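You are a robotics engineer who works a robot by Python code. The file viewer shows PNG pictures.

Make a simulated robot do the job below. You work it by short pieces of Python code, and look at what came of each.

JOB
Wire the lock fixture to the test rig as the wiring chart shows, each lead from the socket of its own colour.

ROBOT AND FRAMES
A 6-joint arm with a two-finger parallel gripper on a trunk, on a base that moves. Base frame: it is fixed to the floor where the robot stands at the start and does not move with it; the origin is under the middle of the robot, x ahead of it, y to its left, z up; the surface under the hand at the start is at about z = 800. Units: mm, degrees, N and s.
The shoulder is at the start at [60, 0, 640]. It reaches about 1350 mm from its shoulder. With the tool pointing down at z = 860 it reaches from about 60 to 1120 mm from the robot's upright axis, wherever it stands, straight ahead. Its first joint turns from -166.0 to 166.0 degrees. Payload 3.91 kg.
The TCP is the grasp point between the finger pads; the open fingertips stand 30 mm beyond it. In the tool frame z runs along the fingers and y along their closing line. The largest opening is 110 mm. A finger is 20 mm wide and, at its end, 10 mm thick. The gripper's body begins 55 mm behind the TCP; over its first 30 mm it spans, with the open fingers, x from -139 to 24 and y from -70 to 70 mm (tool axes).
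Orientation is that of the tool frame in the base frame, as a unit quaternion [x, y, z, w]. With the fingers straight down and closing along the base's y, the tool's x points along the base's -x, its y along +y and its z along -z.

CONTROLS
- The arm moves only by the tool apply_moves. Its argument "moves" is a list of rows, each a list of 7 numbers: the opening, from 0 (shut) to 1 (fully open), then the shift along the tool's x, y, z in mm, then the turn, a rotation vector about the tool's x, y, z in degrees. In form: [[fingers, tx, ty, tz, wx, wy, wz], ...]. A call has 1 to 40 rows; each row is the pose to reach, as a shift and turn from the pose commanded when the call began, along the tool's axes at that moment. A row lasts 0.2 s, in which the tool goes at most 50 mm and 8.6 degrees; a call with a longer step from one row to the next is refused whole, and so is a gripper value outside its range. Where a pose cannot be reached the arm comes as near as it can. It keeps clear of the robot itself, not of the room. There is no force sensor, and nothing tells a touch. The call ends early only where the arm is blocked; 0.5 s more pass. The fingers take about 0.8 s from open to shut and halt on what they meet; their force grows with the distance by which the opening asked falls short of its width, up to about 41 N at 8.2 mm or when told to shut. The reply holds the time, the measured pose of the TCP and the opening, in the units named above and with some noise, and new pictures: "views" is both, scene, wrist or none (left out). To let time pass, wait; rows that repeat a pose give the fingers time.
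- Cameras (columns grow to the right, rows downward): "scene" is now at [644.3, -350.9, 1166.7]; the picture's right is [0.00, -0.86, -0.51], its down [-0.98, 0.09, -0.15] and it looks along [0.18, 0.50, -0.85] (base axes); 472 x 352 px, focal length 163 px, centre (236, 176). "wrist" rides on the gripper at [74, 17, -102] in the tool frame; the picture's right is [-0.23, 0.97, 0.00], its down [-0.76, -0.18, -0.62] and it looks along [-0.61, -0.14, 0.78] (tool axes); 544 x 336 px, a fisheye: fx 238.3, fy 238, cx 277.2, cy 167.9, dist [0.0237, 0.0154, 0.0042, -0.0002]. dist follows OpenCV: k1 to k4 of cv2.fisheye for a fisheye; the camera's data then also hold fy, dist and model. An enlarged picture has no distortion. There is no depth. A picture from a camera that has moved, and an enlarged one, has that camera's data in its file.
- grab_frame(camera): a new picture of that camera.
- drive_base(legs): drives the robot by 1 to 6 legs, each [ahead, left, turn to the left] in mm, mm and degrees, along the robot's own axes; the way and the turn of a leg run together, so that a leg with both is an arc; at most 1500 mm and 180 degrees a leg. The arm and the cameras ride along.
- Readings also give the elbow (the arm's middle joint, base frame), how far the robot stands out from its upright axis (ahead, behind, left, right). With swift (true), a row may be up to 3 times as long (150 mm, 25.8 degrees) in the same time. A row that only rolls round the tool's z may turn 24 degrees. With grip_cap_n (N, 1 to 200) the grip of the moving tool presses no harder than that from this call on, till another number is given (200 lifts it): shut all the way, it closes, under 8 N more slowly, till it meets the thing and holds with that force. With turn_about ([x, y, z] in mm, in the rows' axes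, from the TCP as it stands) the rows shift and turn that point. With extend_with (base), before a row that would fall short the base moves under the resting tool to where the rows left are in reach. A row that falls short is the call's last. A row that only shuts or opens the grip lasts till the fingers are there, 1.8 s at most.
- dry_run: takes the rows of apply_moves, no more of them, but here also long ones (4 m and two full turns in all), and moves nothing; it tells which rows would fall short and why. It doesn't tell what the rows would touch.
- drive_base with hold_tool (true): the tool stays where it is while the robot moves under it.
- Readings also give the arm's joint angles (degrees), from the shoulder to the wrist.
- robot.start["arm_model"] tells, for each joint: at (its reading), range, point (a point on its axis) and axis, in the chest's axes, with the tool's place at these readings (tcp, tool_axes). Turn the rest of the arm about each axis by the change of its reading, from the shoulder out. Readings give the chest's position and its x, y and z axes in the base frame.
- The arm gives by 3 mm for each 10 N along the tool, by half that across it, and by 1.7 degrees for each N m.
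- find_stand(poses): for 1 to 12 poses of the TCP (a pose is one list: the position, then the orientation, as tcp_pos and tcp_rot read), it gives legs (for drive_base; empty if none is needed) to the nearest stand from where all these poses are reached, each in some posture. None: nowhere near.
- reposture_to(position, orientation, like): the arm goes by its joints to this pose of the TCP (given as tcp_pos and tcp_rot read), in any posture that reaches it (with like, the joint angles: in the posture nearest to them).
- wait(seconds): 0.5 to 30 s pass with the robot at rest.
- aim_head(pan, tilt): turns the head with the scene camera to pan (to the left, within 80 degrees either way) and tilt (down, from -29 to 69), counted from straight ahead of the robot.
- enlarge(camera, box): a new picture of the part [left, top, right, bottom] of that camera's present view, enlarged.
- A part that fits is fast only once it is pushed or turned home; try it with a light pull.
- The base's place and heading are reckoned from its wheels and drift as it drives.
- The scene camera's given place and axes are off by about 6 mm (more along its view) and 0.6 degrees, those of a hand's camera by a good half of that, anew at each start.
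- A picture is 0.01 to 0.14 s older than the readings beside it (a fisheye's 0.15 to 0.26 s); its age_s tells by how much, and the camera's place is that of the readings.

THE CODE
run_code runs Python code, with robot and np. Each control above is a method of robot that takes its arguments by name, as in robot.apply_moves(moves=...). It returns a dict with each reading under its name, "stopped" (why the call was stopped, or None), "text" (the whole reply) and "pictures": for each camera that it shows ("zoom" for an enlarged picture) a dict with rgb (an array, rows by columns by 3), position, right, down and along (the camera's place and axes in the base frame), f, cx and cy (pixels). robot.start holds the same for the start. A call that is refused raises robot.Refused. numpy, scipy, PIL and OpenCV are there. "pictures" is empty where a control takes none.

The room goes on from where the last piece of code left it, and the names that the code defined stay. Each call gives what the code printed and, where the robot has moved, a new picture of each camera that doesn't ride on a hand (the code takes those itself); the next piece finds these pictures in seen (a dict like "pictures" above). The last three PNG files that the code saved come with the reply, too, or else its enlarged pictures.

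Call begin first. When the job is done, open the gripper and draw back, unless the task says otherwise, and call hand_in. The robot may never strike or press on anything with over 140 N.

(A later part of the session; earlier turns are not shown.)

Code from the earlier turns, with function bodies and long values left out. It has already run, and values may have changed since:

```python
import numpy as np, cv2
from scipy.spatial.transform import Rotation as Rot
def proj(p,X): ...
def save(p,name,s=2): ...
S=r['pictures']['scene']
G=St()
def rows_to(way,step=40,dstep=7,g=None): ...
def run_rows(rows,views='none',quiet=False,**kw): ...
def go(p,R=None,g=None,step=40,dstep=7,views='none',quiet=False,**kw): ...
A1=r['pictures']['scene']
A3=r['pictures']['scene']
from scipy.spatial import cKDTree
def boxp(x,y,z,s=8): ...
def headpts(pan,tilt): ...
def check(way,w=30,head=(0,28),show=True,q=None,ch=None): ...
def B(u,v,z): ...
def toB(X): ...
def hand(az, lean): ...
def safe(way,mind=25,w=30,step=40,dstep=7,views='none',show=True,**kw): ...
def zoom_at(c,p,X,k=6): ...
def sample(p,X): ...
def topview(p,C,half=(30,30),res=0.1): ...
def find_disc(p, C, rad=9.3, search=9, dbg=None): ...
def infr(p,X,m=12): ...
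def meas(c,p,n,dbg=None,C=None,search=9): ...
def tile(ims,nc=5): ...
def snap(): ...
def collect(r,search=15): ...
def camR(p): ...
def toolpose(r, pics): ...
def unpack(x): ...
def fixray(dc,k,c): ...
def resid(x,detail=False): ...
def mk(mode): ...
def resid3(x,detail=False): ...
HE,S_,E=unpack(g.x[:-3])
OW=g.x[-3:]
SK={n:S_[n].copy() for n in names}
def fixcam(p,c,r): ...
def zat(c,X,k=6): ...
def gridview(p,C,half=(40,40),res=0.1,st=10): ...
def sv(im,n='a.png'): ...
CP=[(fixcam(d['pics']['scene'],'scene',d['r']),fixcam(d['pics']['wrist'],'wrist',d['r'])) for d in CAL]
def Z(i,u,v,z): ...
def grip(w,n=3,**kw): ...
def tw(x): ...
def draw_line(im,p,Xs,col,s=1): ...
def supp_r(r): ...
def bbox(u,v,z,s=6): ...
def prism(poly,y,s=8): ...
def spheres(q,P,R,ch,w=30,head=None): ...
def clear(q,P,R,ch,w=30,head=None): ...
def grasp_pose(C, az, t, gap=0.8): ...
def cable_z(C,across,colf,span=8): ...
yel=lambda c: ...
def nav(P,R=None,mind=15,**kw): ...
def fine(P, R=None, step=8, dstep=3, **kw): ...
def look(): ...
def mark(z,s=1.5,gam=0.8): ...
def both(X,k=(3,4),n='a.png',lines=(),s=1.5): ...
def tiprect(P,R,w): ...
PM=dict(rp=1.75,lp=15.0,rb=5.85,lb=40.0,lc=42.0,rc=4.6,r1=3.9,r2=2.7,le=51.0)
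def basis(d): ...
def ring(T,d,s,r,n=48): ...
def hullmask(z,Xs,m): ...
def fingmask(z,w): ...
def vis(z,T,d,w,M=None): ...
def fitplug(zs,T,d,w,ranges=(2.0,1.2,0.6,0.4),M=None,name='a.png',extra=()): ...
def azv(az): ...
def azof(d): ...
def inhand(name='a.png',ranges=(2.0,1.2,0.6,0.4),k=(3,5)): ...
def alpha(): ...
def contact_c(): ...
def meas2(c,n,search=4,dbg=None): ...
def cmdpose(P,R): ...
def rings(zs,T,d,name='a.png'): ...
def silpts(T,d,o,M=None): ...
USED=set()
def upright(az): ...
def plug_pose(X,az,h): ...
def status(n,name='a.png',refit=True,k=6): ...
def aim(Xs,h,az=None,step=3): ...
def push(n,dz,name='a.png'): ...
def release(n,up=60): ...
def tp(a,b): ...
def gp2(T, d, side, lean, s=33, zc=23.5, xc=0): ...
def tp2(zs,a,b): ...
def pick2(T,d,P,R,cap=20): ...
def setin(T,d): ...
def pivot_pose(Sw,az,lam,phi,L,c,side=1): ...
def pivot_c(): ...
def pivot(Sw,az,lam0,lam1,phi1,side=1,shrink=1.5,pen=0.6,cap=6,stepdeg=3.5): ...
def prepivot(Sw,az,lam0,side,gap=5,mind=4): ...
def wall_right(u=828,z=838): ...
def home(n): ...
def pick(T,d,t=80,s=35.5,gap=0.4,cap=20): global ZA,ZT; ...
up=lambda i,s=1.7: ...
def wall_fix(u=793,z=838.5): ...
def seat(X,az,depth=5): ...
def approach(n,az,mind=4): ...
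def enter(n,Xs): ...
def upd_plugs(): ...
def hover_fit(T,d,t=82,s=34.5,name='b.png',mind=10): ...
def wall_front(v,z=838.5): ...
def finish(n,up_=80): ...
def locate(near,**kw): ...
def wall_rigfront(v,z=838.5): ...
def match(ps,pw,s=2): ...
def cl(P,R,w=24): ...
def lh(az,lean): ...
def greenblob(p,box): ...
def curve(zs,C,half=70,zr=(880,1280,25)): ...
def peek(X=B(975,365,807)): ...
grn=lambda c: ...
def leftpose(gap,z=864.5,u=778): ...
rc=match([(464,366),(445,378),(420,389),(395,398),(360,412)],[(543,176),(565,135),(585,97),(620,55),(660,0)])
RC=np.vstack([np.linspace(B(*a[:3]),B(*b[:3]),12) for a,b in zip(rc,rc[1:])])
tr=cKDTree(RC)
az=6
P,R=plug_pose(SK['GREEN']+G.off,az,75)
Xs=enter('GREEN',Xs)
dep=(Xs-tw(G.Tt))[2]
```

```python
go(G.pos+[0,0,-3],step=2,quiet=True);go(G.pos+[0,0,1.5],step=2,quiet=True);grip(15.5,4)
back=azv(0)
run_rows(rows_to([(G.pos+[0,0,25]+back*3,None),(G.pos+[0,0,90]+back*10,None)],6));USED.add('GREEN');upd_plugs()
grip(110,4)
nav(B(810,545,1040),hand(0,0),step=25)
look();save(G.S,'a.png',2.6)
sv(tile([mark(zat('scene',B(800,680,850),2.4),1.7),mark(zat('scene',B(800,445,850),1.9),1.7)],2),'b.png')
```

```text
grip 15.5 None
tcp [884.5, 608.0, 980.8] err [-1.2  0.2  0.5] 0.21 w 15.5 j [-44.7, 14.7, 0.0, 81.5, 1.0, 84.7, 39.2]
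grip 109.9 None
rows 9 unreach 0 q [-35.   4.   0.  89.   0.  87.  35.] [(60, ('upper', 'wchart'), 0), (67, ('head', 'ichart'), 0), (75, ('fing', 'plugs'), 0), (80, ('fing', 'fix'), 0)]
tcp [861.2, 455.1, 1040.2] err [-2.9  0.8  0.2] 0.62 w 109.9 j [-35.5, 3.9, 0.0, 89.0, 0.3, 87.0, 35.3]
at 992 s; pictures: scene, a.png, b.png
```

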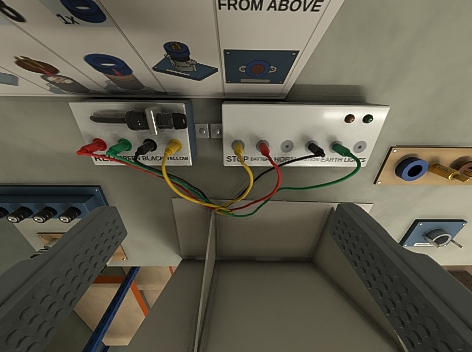

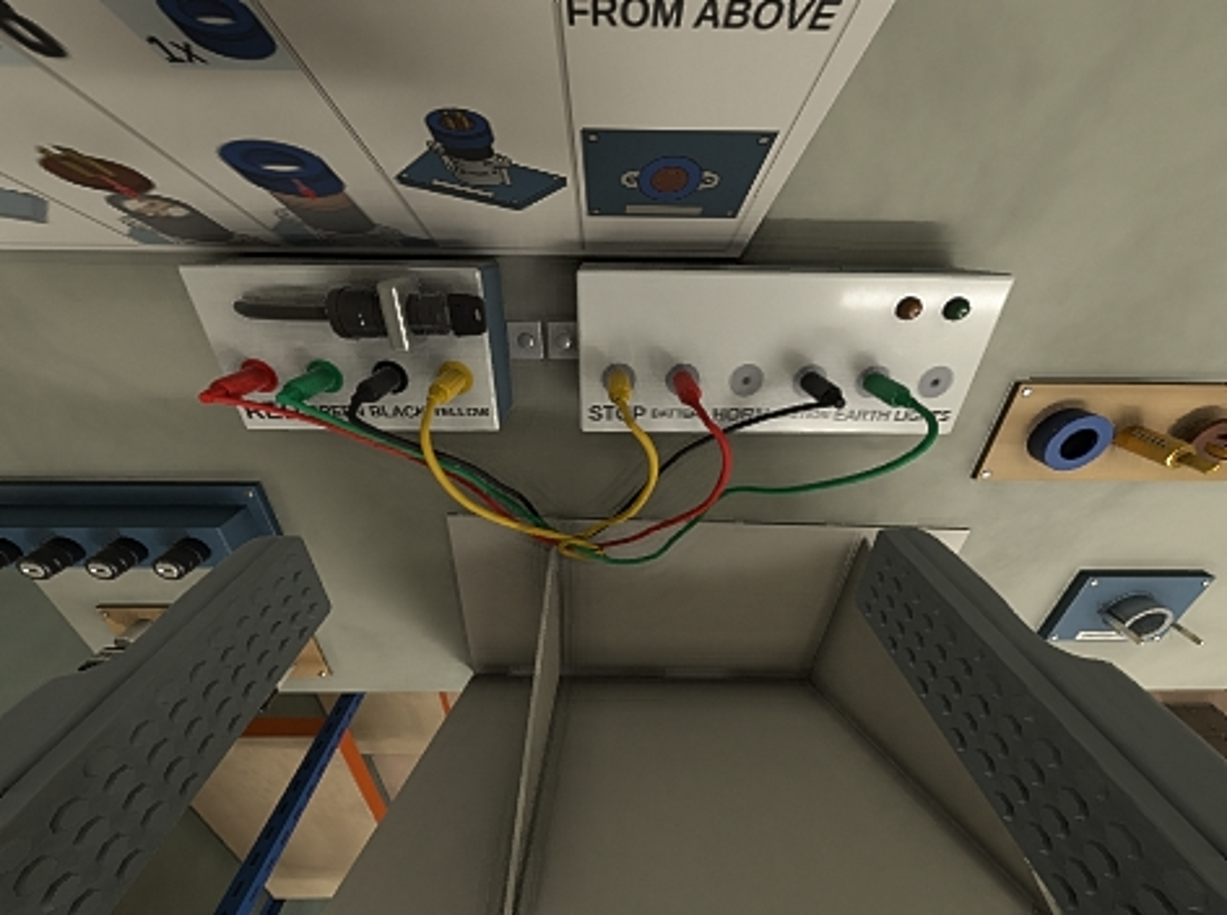

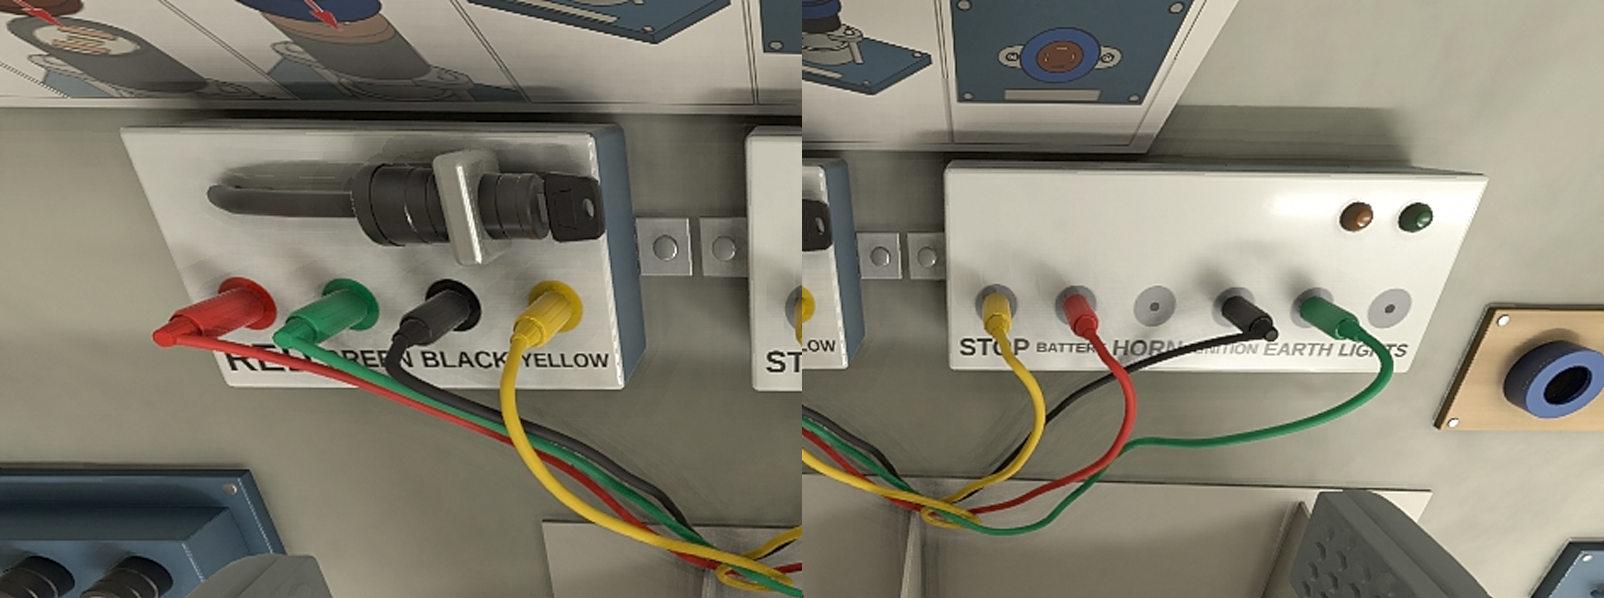

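```python
ims=[];DEP={}
def depth(n):
    S0=SK[n]+G.off;T=S0-[0,0,14.1];d=np.array([0,0,-1.])
    zs=[zat('scene',S0+[0,0,15],4),zat('wrist',S0+[0,0,15],6)]
    T2,d2=fitplug(zs,T+[0,0,1.0],d,110,ranges=(2,1.2,.6,.4),name=None)
    DEP[n]=(round((S0-T2)[2],2),round(float(np.degrees(np.arccos(-d2[2]))),1));print(n,DEP[n])
    for z in zs:
        im=mark(z,0.85 if z['c']=='scene' else 0.55,0.6);sc=0.85 if z['c']=='scene' else 0.55
        for s,r in ((14.1,9.55),(PM['lp'],PM['rb']),(PM['lc'],PM['rc']),(PM['le'],PM['r2'])):
            for u in proj(z,ring(T,d,s,r,20)[0])*sc-0.5: cv2.circle(im,(int(u[0]*16),int(u[1]*16)),14,(255,0,255),-1,cv2.LINE_AA,4)
        cv2.putText(im,n,(5,20),0,0.6,(255,255,0),2);ims.append(im)
nav(B(815,462,985),hand(0,0),step=20);look();G.off=np.zeros(3);locate('HORN')
for n in ('STOP','BATTERY','IGNITION','EARTH'): depth(n)
sv(tile(ims,4),'a.png');ims=[]
nav(B(815,680,990),hand(0,0),step=20);look()
U=set(USED);USED.clear();locate('GREEN');USED.update(U)
for n in ('RED','GREEN','BLACK','YELLOW'): depth(n)
sv(tile(ims,4),'b.png')
```

```text
rows 5 unreach 0 q [-28.   1.   0.  99.   0.  81.  29.] [(71, ('head', 'ichart'), 4), (73, ('fing', 'plugs'), 4), (91, ('upper', 'wchart'), 0), (92, ('wcam', 'wchart'), 4)]
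tcp [859.8, 371.6, 984.9] err [-0.3  0.3 -0.1] 0.51 w 109.9 j [-28.7, 0.3, 0.0, 98.8, 0.2, 80.8, 28.5]
locate [('HORN', 's', 120, 9.65), ('LIGHTS', 's', 120, 9.68), ('HORN', 'w', 120, 9.63), ('LIGHTS', 'w', 120, 9.64)] off [0.42 0.99 0.9 ] [ 0.08 -0.01 -0.03] sd [0.08 0.08 0.19] rms 0.61
fit n 170 med 0.112 bias 0.06
STOP (np.float64(14.0), 0.5)
fit n 162 med 0.078 bias -0.02
BATTERY (np.float64(13.79), 0.2)
fit n 171 med 0.059 bias -0.06
IGNITION (np.float64(14.19), 0.5)
fit n 176 med 0.062 bias 0.02
EARTH (np.float64(14.13), 0.1)
rows 11 unreach 0 q [-44.  13.   0.  83.   0.  84.  44.] [(62, ('upper', 'wchart'), 10), (71, ('head', 'ichart'), 10), (74, ('fing', 'plugs'), 0), (81, ('fing', 'fix'), 5)]
tcp [883.2, 586.9, 990.7] err [-0.5 -1.1  0.7] 0.5 w 109.9 j [-43.8, 12.8, 0.0, 82.9, 0.1, 84.0, 43.6]
locate [('GREEN', 's', 91, 9.59), ('RED', 's', 92, 9.58), ('BLACK', 's', 92, 9.61), ('YELLOW', 's', 92, 9.6), ('GREEN', 'w', 79, 9.58), ('RED', 'w', 83, 9.54), ('BLACK', 'w', 91, 9.56), ('YELLOW', 'w', 60, 9.57)] off [ 1.28 -0.81  0.54] [-0.02  0.    0.05] sd [0.1  0.1  0.26] rms 0.33
fit n 175 med 0.098 bias 0.06
RED (np.float64(14.69), 0.7)
fit n 170 med 0.084 bias 0.02
GREEN (np.float64(14.22), 2.7)
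fit n 161 med 0.105 bias 0.02
BLACK (np.float64(13.81), 1.3)
fit n 165 med 0.093 bias -0.06
YELLOW (np.float64(14.19), 0.4)
at 997 s; pictures: scene, a.png, b.png
```

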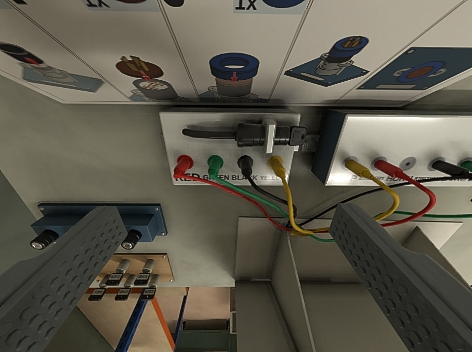

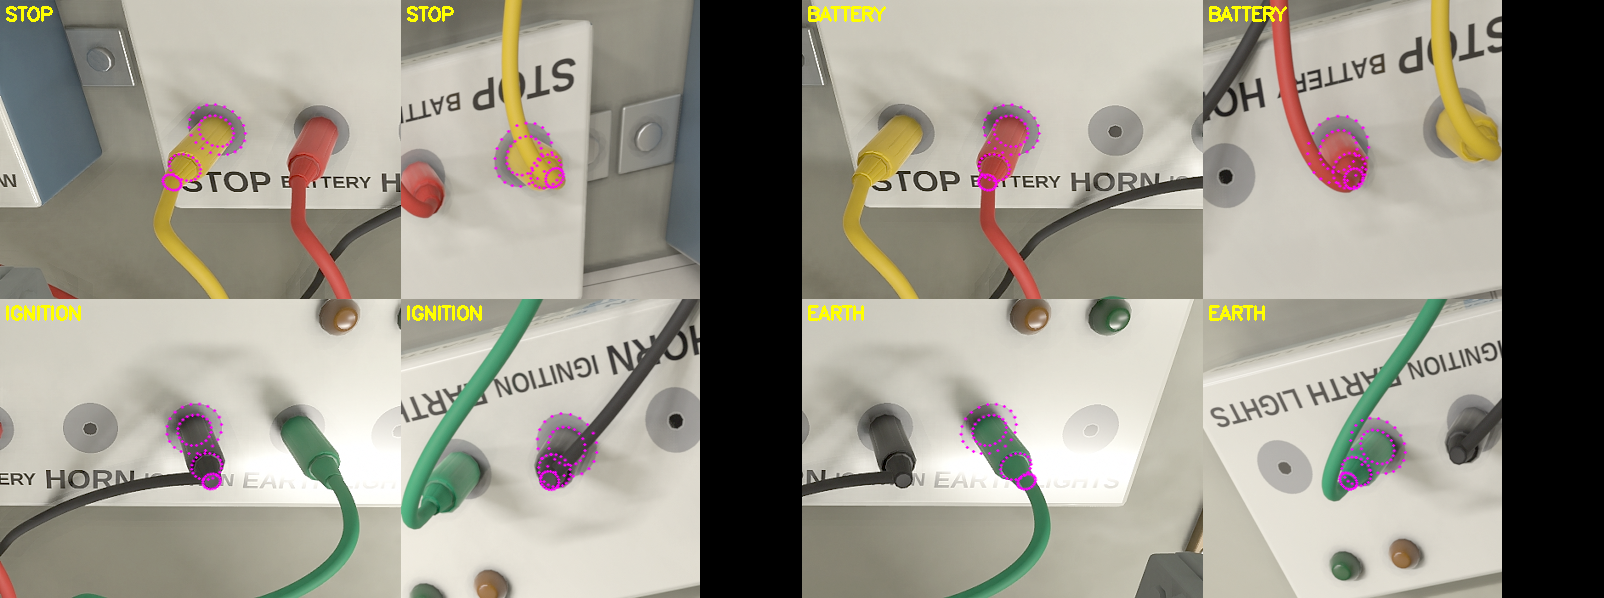

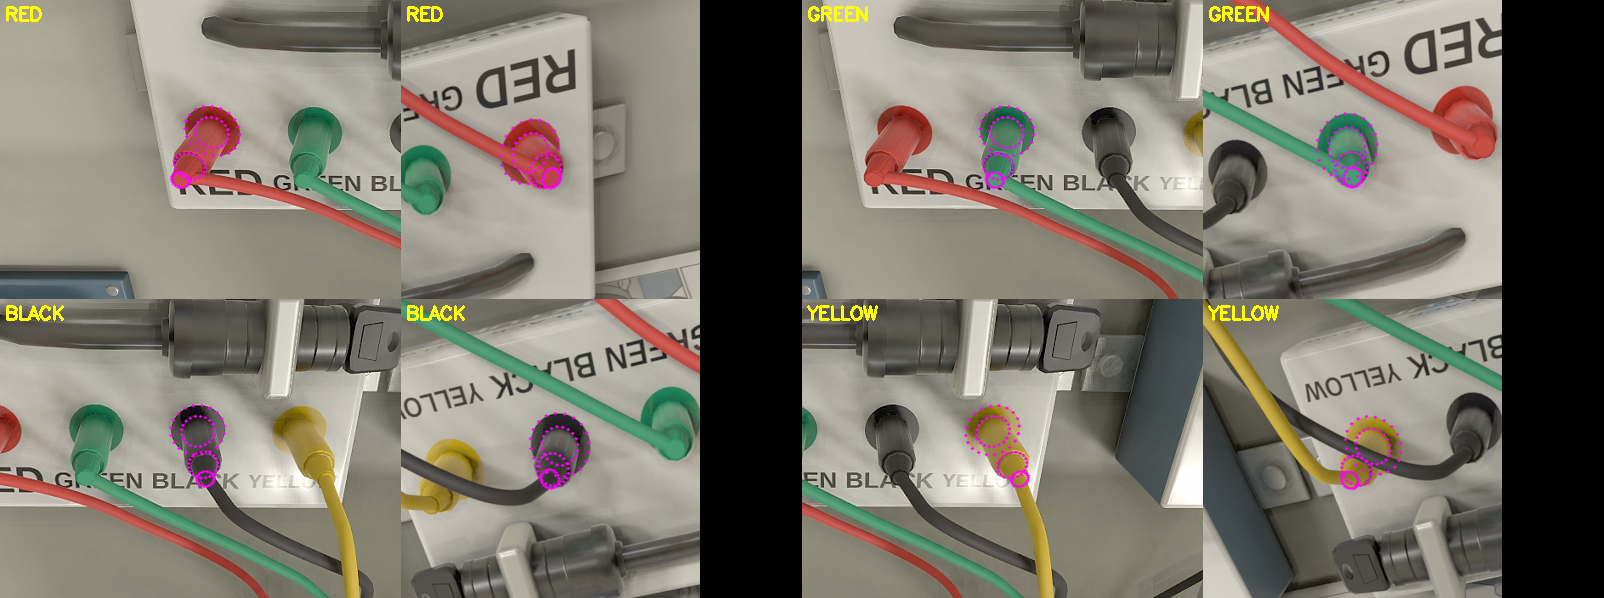

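```python
def desc(p): 
    return (toB(np.array(p['position'])).round(),toB(np.array(p['along'])).round(2),p['rgb'].shape,p['f'],'tool' in p)
for k,v in list(globals().items()):
    if isinstance(v,dict) and 'rgb' in v: print(k,desc(v))
    elif isinstance(v,dict) and 'pictures' in v and isinstance(v['pictures'],dict): print(k,'reading',v.get('time_s'),v.get('tcp_pos'),list(v['pictures']))
    elif isinstance(v,dict) and 'scene' in v and isinstance(v['scene'],dict) and 'rgb' in v['scene']: print(k,'pics',desc(v['scene']))
print(type(CP),len(CP));
for i,c in (CP.items() if isinstance(CP,dict) else enumerate(CP)):
    try: print(i,desc(c))
    except Exception as e: print(i,type(c),list(c)[:6] if isinstance(c,dict) else len(c))
```

```text
seen pics (array([ 876.,  680., 1024.]), array([-0.47, -0.  , -0.88]), (352, 472, 3), 163.2, False)
p (array([ 734.,  682., 1126.]), array([ 0.52, -0.64, -0.56]), (336, 544, 3), 238.3, False)
S (array([ 678., -279., 1167.]), array([ 0.12,  0.52, -0.85]), (352, 472, 3), 163.2, False)
S2 (array([ 819.,  538., 1278.]), array([-0.46, -0.01, -0.89]), (352, 472, 3), 163.2, True)
A1 (array([ 574.,  112., 1309.]), array([ 0.2 ,  0.58, -0.79]), (352, 472, 3), 163.2, False)
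A2 (array([ 388.,  427., 1287.]), array([ 0.48,  0.05, -0.88]), (352, 472, 3), 163.2, False)
A3 (array([ 761.,  488., 1254.]), array([ 0.,  0., -1.]), (352, 472, 3), 163.2, False)
W3 (array([ 576.,  486., 1320.]), array([ 0.62, -0.08, -0.78]), (336, 544, 3), 238.3, False)
Z1 (array([ 761.,  488., 1254.]), array([ 0.,  0., -1.]), (352, 472, 3), 957.6, False)
Z2 (array([ 761.,  488., 1254.]), array([ 0.,  0., -1.]), (352, 472, 3), 736.6, False)
Z3 (array([ 761.,  488., 1254.]), array([ 0.,  0., -1.]), (352, 472, 3), 478.8, False)
F1 (array([ 266.,  392., 1353.]), array([-0.62, -0.76, -0.16]), (352, 472, 3), 163.2, False)
rF1 reading 65.7 [278.7, 481.2, 1240.4] ['scene']
U1 (array([229., 561., 859.]), array([ 0.65, -0.69, -0.32]), (352, 472, 3), 163.2, False)
U2 (array([180., 527., 865.]), array([ 0.1 , -0.96, -0.24]), (352, 472, 3), 163.2, False)
rU reading 74.7 [249.8, 602.6, 718.8] ['scene']
C1 (array([ 861.,  480., 1153.]), array([-0.47, -0.  , -0.88]), (352, 472, 3), 163.2, False)
Wc (array([ 725.,  499., 1221.]), array([ 0.61, -0.14, -0.78]), (336, 544, 3), 238.3, False)
b (array([ 734.,  682., 1126.]), array([ 0.52, -0.64, -0.56]), (336, 544, 3), 238.3, False)
zw (array([ 786.,  103., 1414.]), array([ 0.76, -0.14, -0.64]), (336, 544, 3), 238.3, False)
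o8 (array([ 772.,  520., 1147.]), array([ 0.3 ,  0.01, -0.95]), (352, 472, 3), 163.2, True)
o1 (array([ 859.,  497., 1040.]), array([-0.47, -0.01, -0.89]), (352, 472, 3), 163.2, True)
z1 (array([817., 255., 955.]), array([-0.02,  0.89, -0.46]), (352, 472, 3), 652.9, True)
z2 (array([817., 255., 955.]), array([-0.02,  0.89, -0.46]), (352, 472, 3), 978.9, True)
S_a (array([ 930.,  257., 1069.]), array([-0.47, -0.01, -0.88]), (352, 472, 3), 163.2, True)
S1 (array([ 803.,  557., 1084.]), array([-0.64, -0.02, -0.77]), (352, 472, 3), 163.2, True)
W1 (array([ 687.,  578., 1170.]), array([ 0.43, -0.13, -0.89]), (336, 544, 3), 238.3, True)
W2 (array([ 688.,  559., 1337.]), array([ 0.61, -0.13, -0.78]), (336, 544, 3), 238.3, True)
<class 'list'> 13
0 <class 'tuple'> 2
1 <class 'tuple'> 2
2 <class 'tuple'> 2
3 <class 'tuple'> 2
4 <class 'tuple'> 2
5 <class 'tuple'> 2
6 <class 'tuple'> 2
7 <class 'tuple'> 2
8 <class 'tuple'> 2
9 <class 'tuple'> 2
10 <class 'tuple'> 2
11 <class 'tuple'> 2
12 <class 'tuple'> 2
at 997 s; pictures: none, as the robot has not moved
```

```python
def campose(p):
    t,Rc=HE['scene'];M=Rot.from_matrix(np.array([p['right'],p['down'],p['along']]).T);R=M*Rc.inv()
    return np.array(p['position'])-R.apply(t)-OW,R
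nav(B(810,600,1200),hand(0,0),step=30)
out=[]
for ref in (A3,A1):
    P,R=campose(ref);print(toB(P).round(),R.apply([0,0,1]).round(2),round(azof(R.apply([-1,0,0]))))
    try:
        nav(P,R,step=30,mind=25);look();out.append((ref,G.S))
    except Exception as e: print(e)
for (a,b),n in zip(out,('a.png','b.png')): sv(tile([up(a['rgb'],1.7),up(b['rgb'],1.7)],2),n)
```

```text
rows 12 unreach 0 q [-39.  11.   0.  63.   0. 106.  39.] [(64, ('upper', 'wchart'), 0), (80, ('head', 'ichart'), 0), (95, ('wcam', 'wchart'), 0), (96, ('fing', 'plugs'), 0)]
tcp [869.5, 509.0, 1199.3] err [-0.6 -0.  -0.7] 0.44 w 109.9 j [-39.2, 10.7, 0.0, 63.5, 0.2, 105.5, 39.1]
[ 725.  488. 1191.] [ 0.47  0.02 -0.88] 6
rows 8 unreach 0 q [-41. -12.   0.  92. -15.  77.  35.] [(78, ('upper', 'wchart'), 0), (124, ('fore', 'cap'), 0), (124, ('fore', 'fchart'), 0), (124, ('fore', 'fix'), 0)]
tcp [773.0, 406.3, 1190.1] err [-0.7 -0.3 -0.7] 0.23 w 109.9 j [-41.5, -11.9, 0.0, 91.7, -15.3, 76.7, 35.8]
[ 551.  154. 1253.] [ 0.68  0.43 -0.59] -22
rows 20 unreach 0 q [ 42. -36.   0. 106.  53.  95. -22.] [(111, ('fing', 'wchart'), 10), (124, ('fore', 'cap'), 0), (124, ('fore', 'fchart'), 0), (124, ('fore', 'fix'), 0)]
tcp [562.0, 94.0, 1250.8] err [-2.8  0.8 -2.3] 0.33 w 109.9 j [43.0, -36.8, 0.0, 106.7, 53.1, 95.0, -22.8]
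at 1006 s; pictures: scene, a.png, b.png
```

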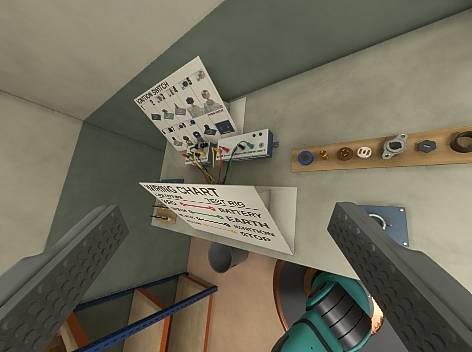

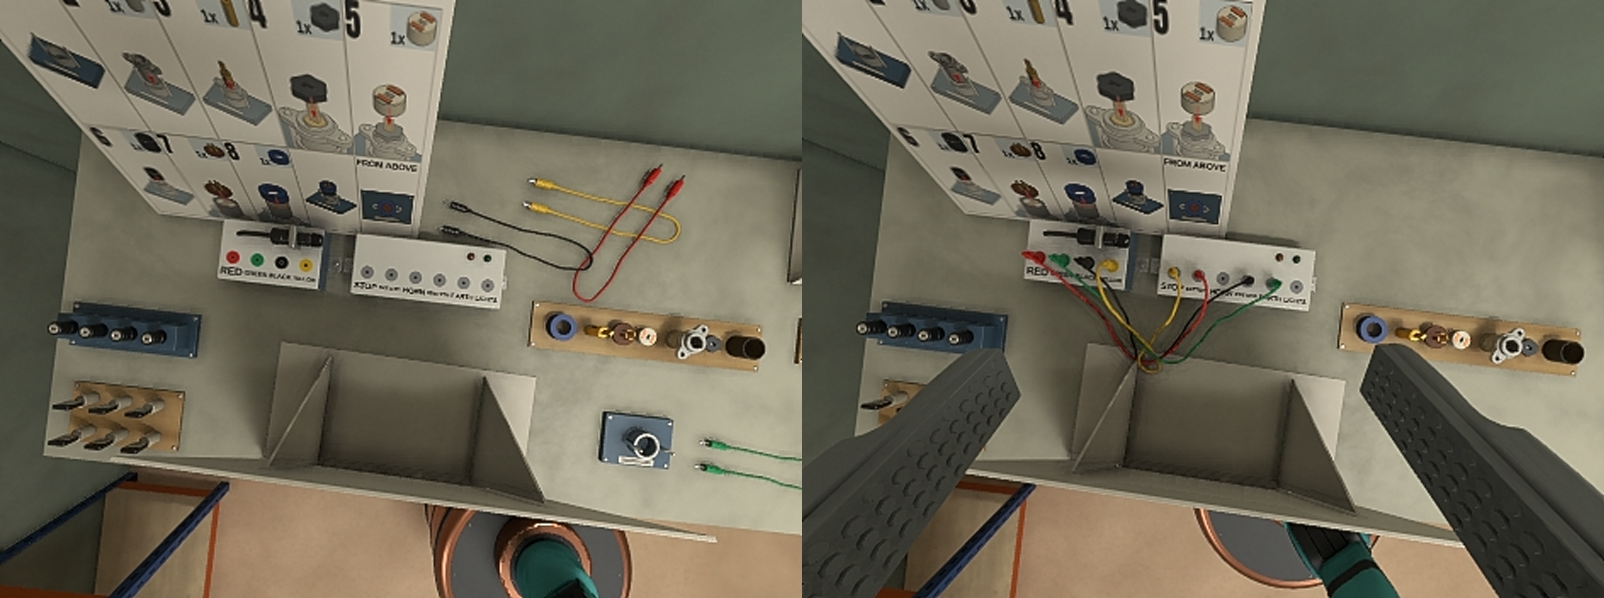

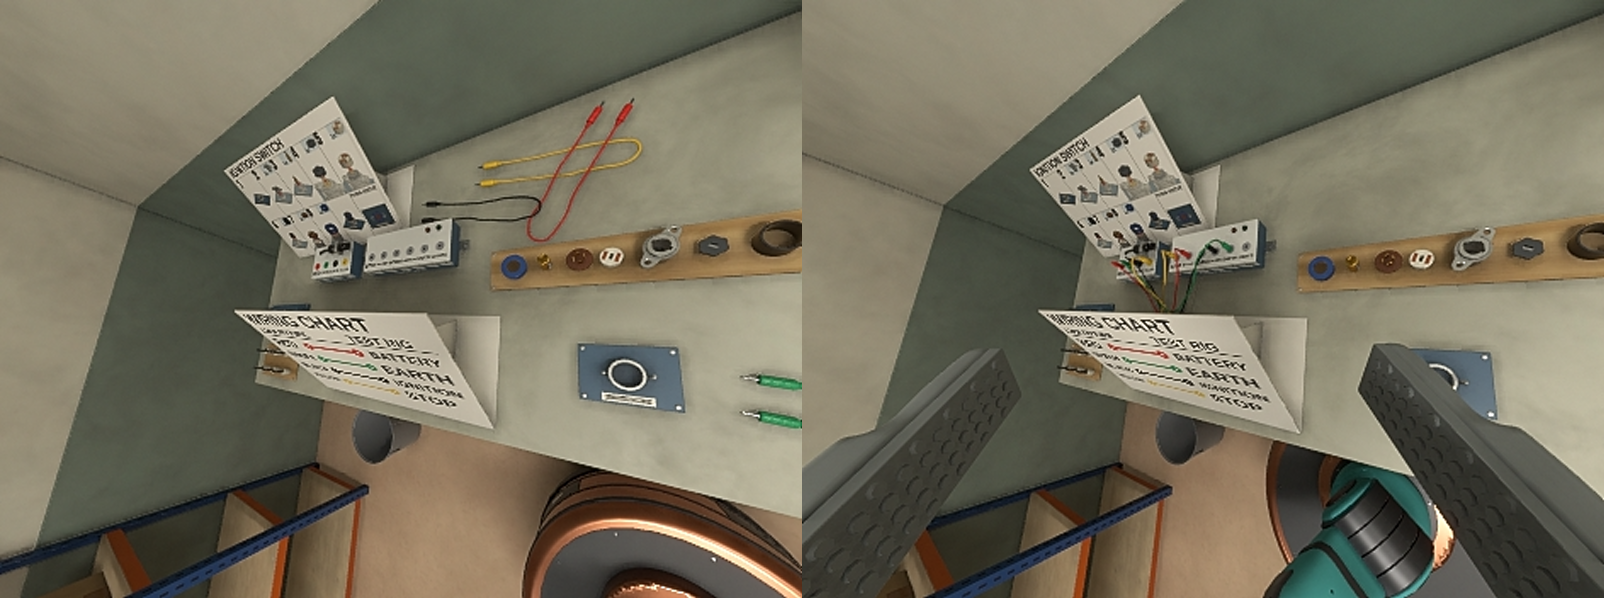

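```python
z=robot.enlarge(camera='scene',box=[130,170,305,265])['pictures']['zoom'];sv(up(z['rgb'],2.2),'a.png')
P,R=campose(S);print(toB(P).round(),round(azof(R.apply([-1,0,0]))))
try: nav(P,R,step=30,mind=25)
except Exception as e: print(e)
look();sv(tile([up(S['rgb'],1.7),up(G.S['rgb'],1.7)],2),'b.png');print(G.last['text'])
```

```text
[ 650. -244. 1109.] -15
rows 22 unreach 0 q [ 64.  -2.   0.  96.  46.  98. -58.] [(118, ('upper', 'wchart'), 21), (124, ('fore', 'cap'), 0), (124, ('fore', 'fchart'), 0), (124, ('fore', 'fix'), 0)]
tcp [620.3, -313.9, 1106.4] err [ 0.1 -1.2 -2.8] 0.36 w 109.9 j [64.9, -2.6, 0.0, 96.3, 46.7, 98.6, -58.4]
time_s: 1010.3
tcp_pos: [620.3, -314.1, 1106.2]
tcp_rot: [0.082, 0.909, 0.26, 0.315]
grip_width: 109.9
joint angles: [64.9, -2.6, 0.0, 96.3, 46.7, 98.6, -58.4]
elbow: [311.7, 123.9, 1233.6]
joints allow a turn about the tool's z of: [230.0, -110.0]
robot x, y, heading: [248.2, 145.3, -5.9]
stands out: [470.0, 305.0, 305.0, 577.0]
chest position: [306.1, 138.5, 639.8]
chest axes: [[0.9946, -0.104, -0.0018], [0.104, 0.9946, 0.0016], [0.0016, -0.0018, 1.0]]
head pan, tilt: [-0.1, 28.0]
at 1010 s; pictures: scene, a.png, b.png
```

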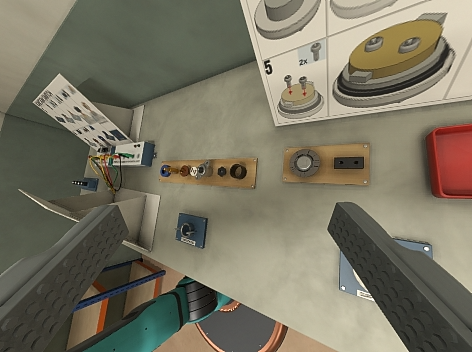

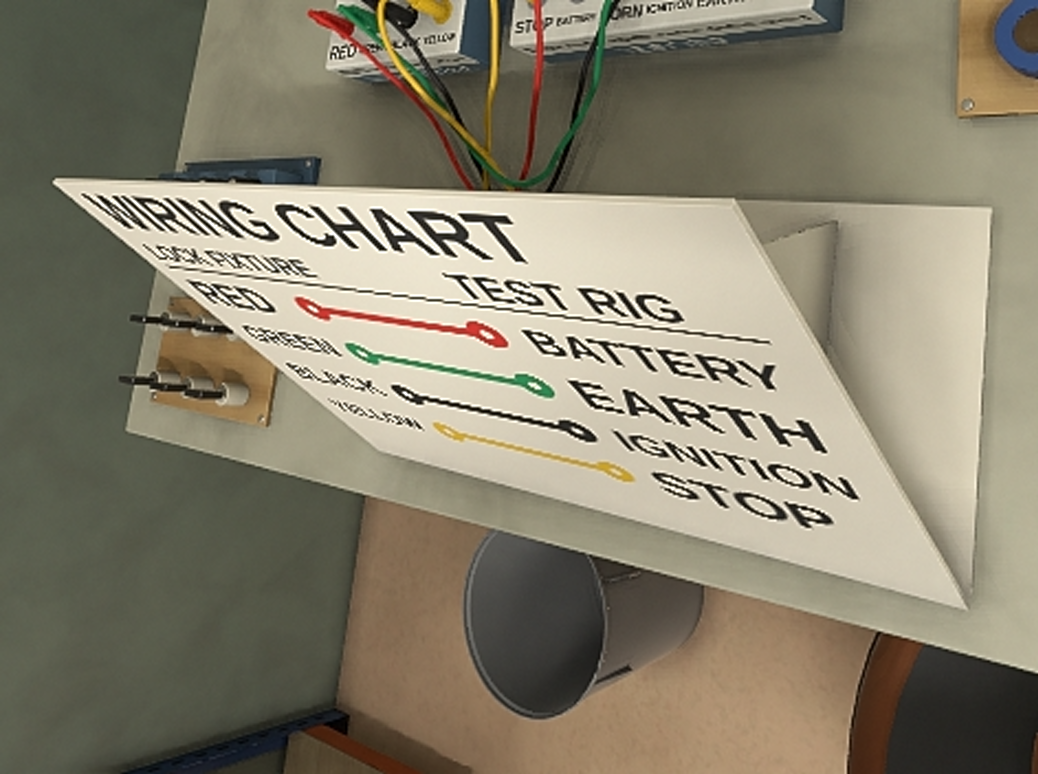

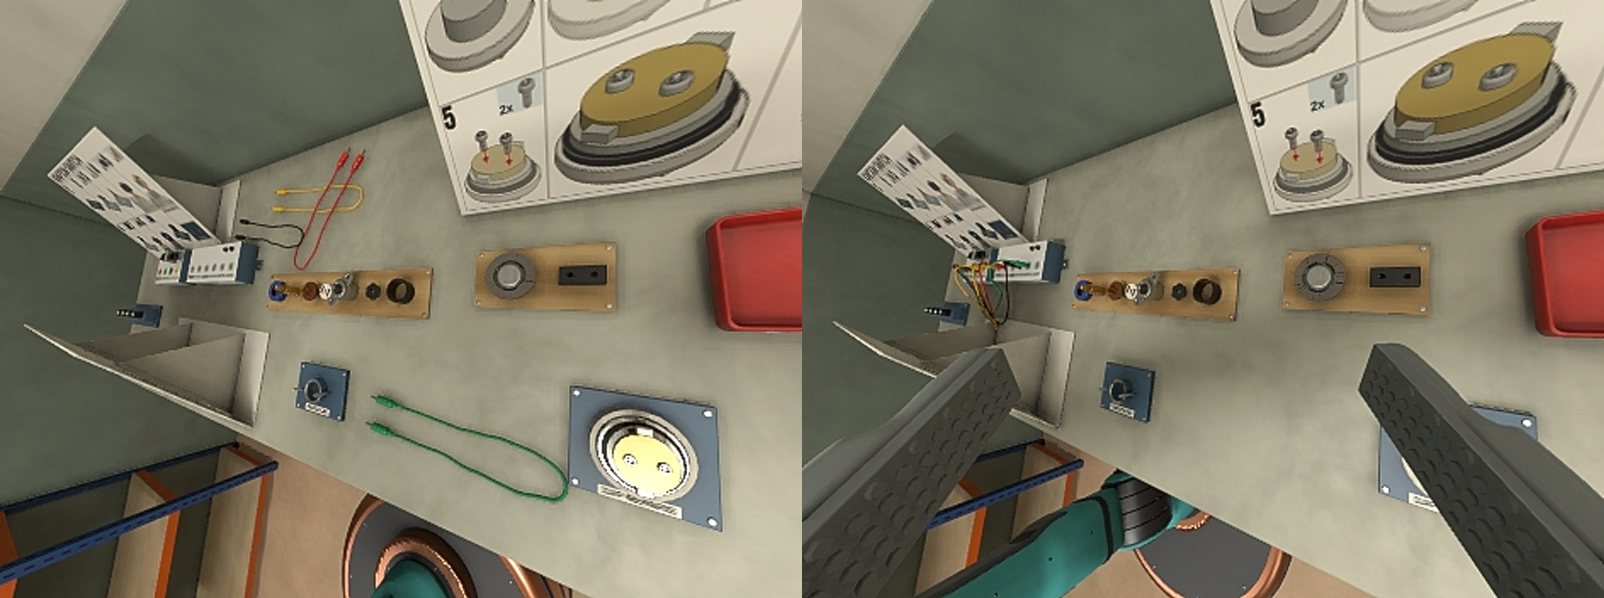

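Request:
hand_in()

```text
Handed in.
```

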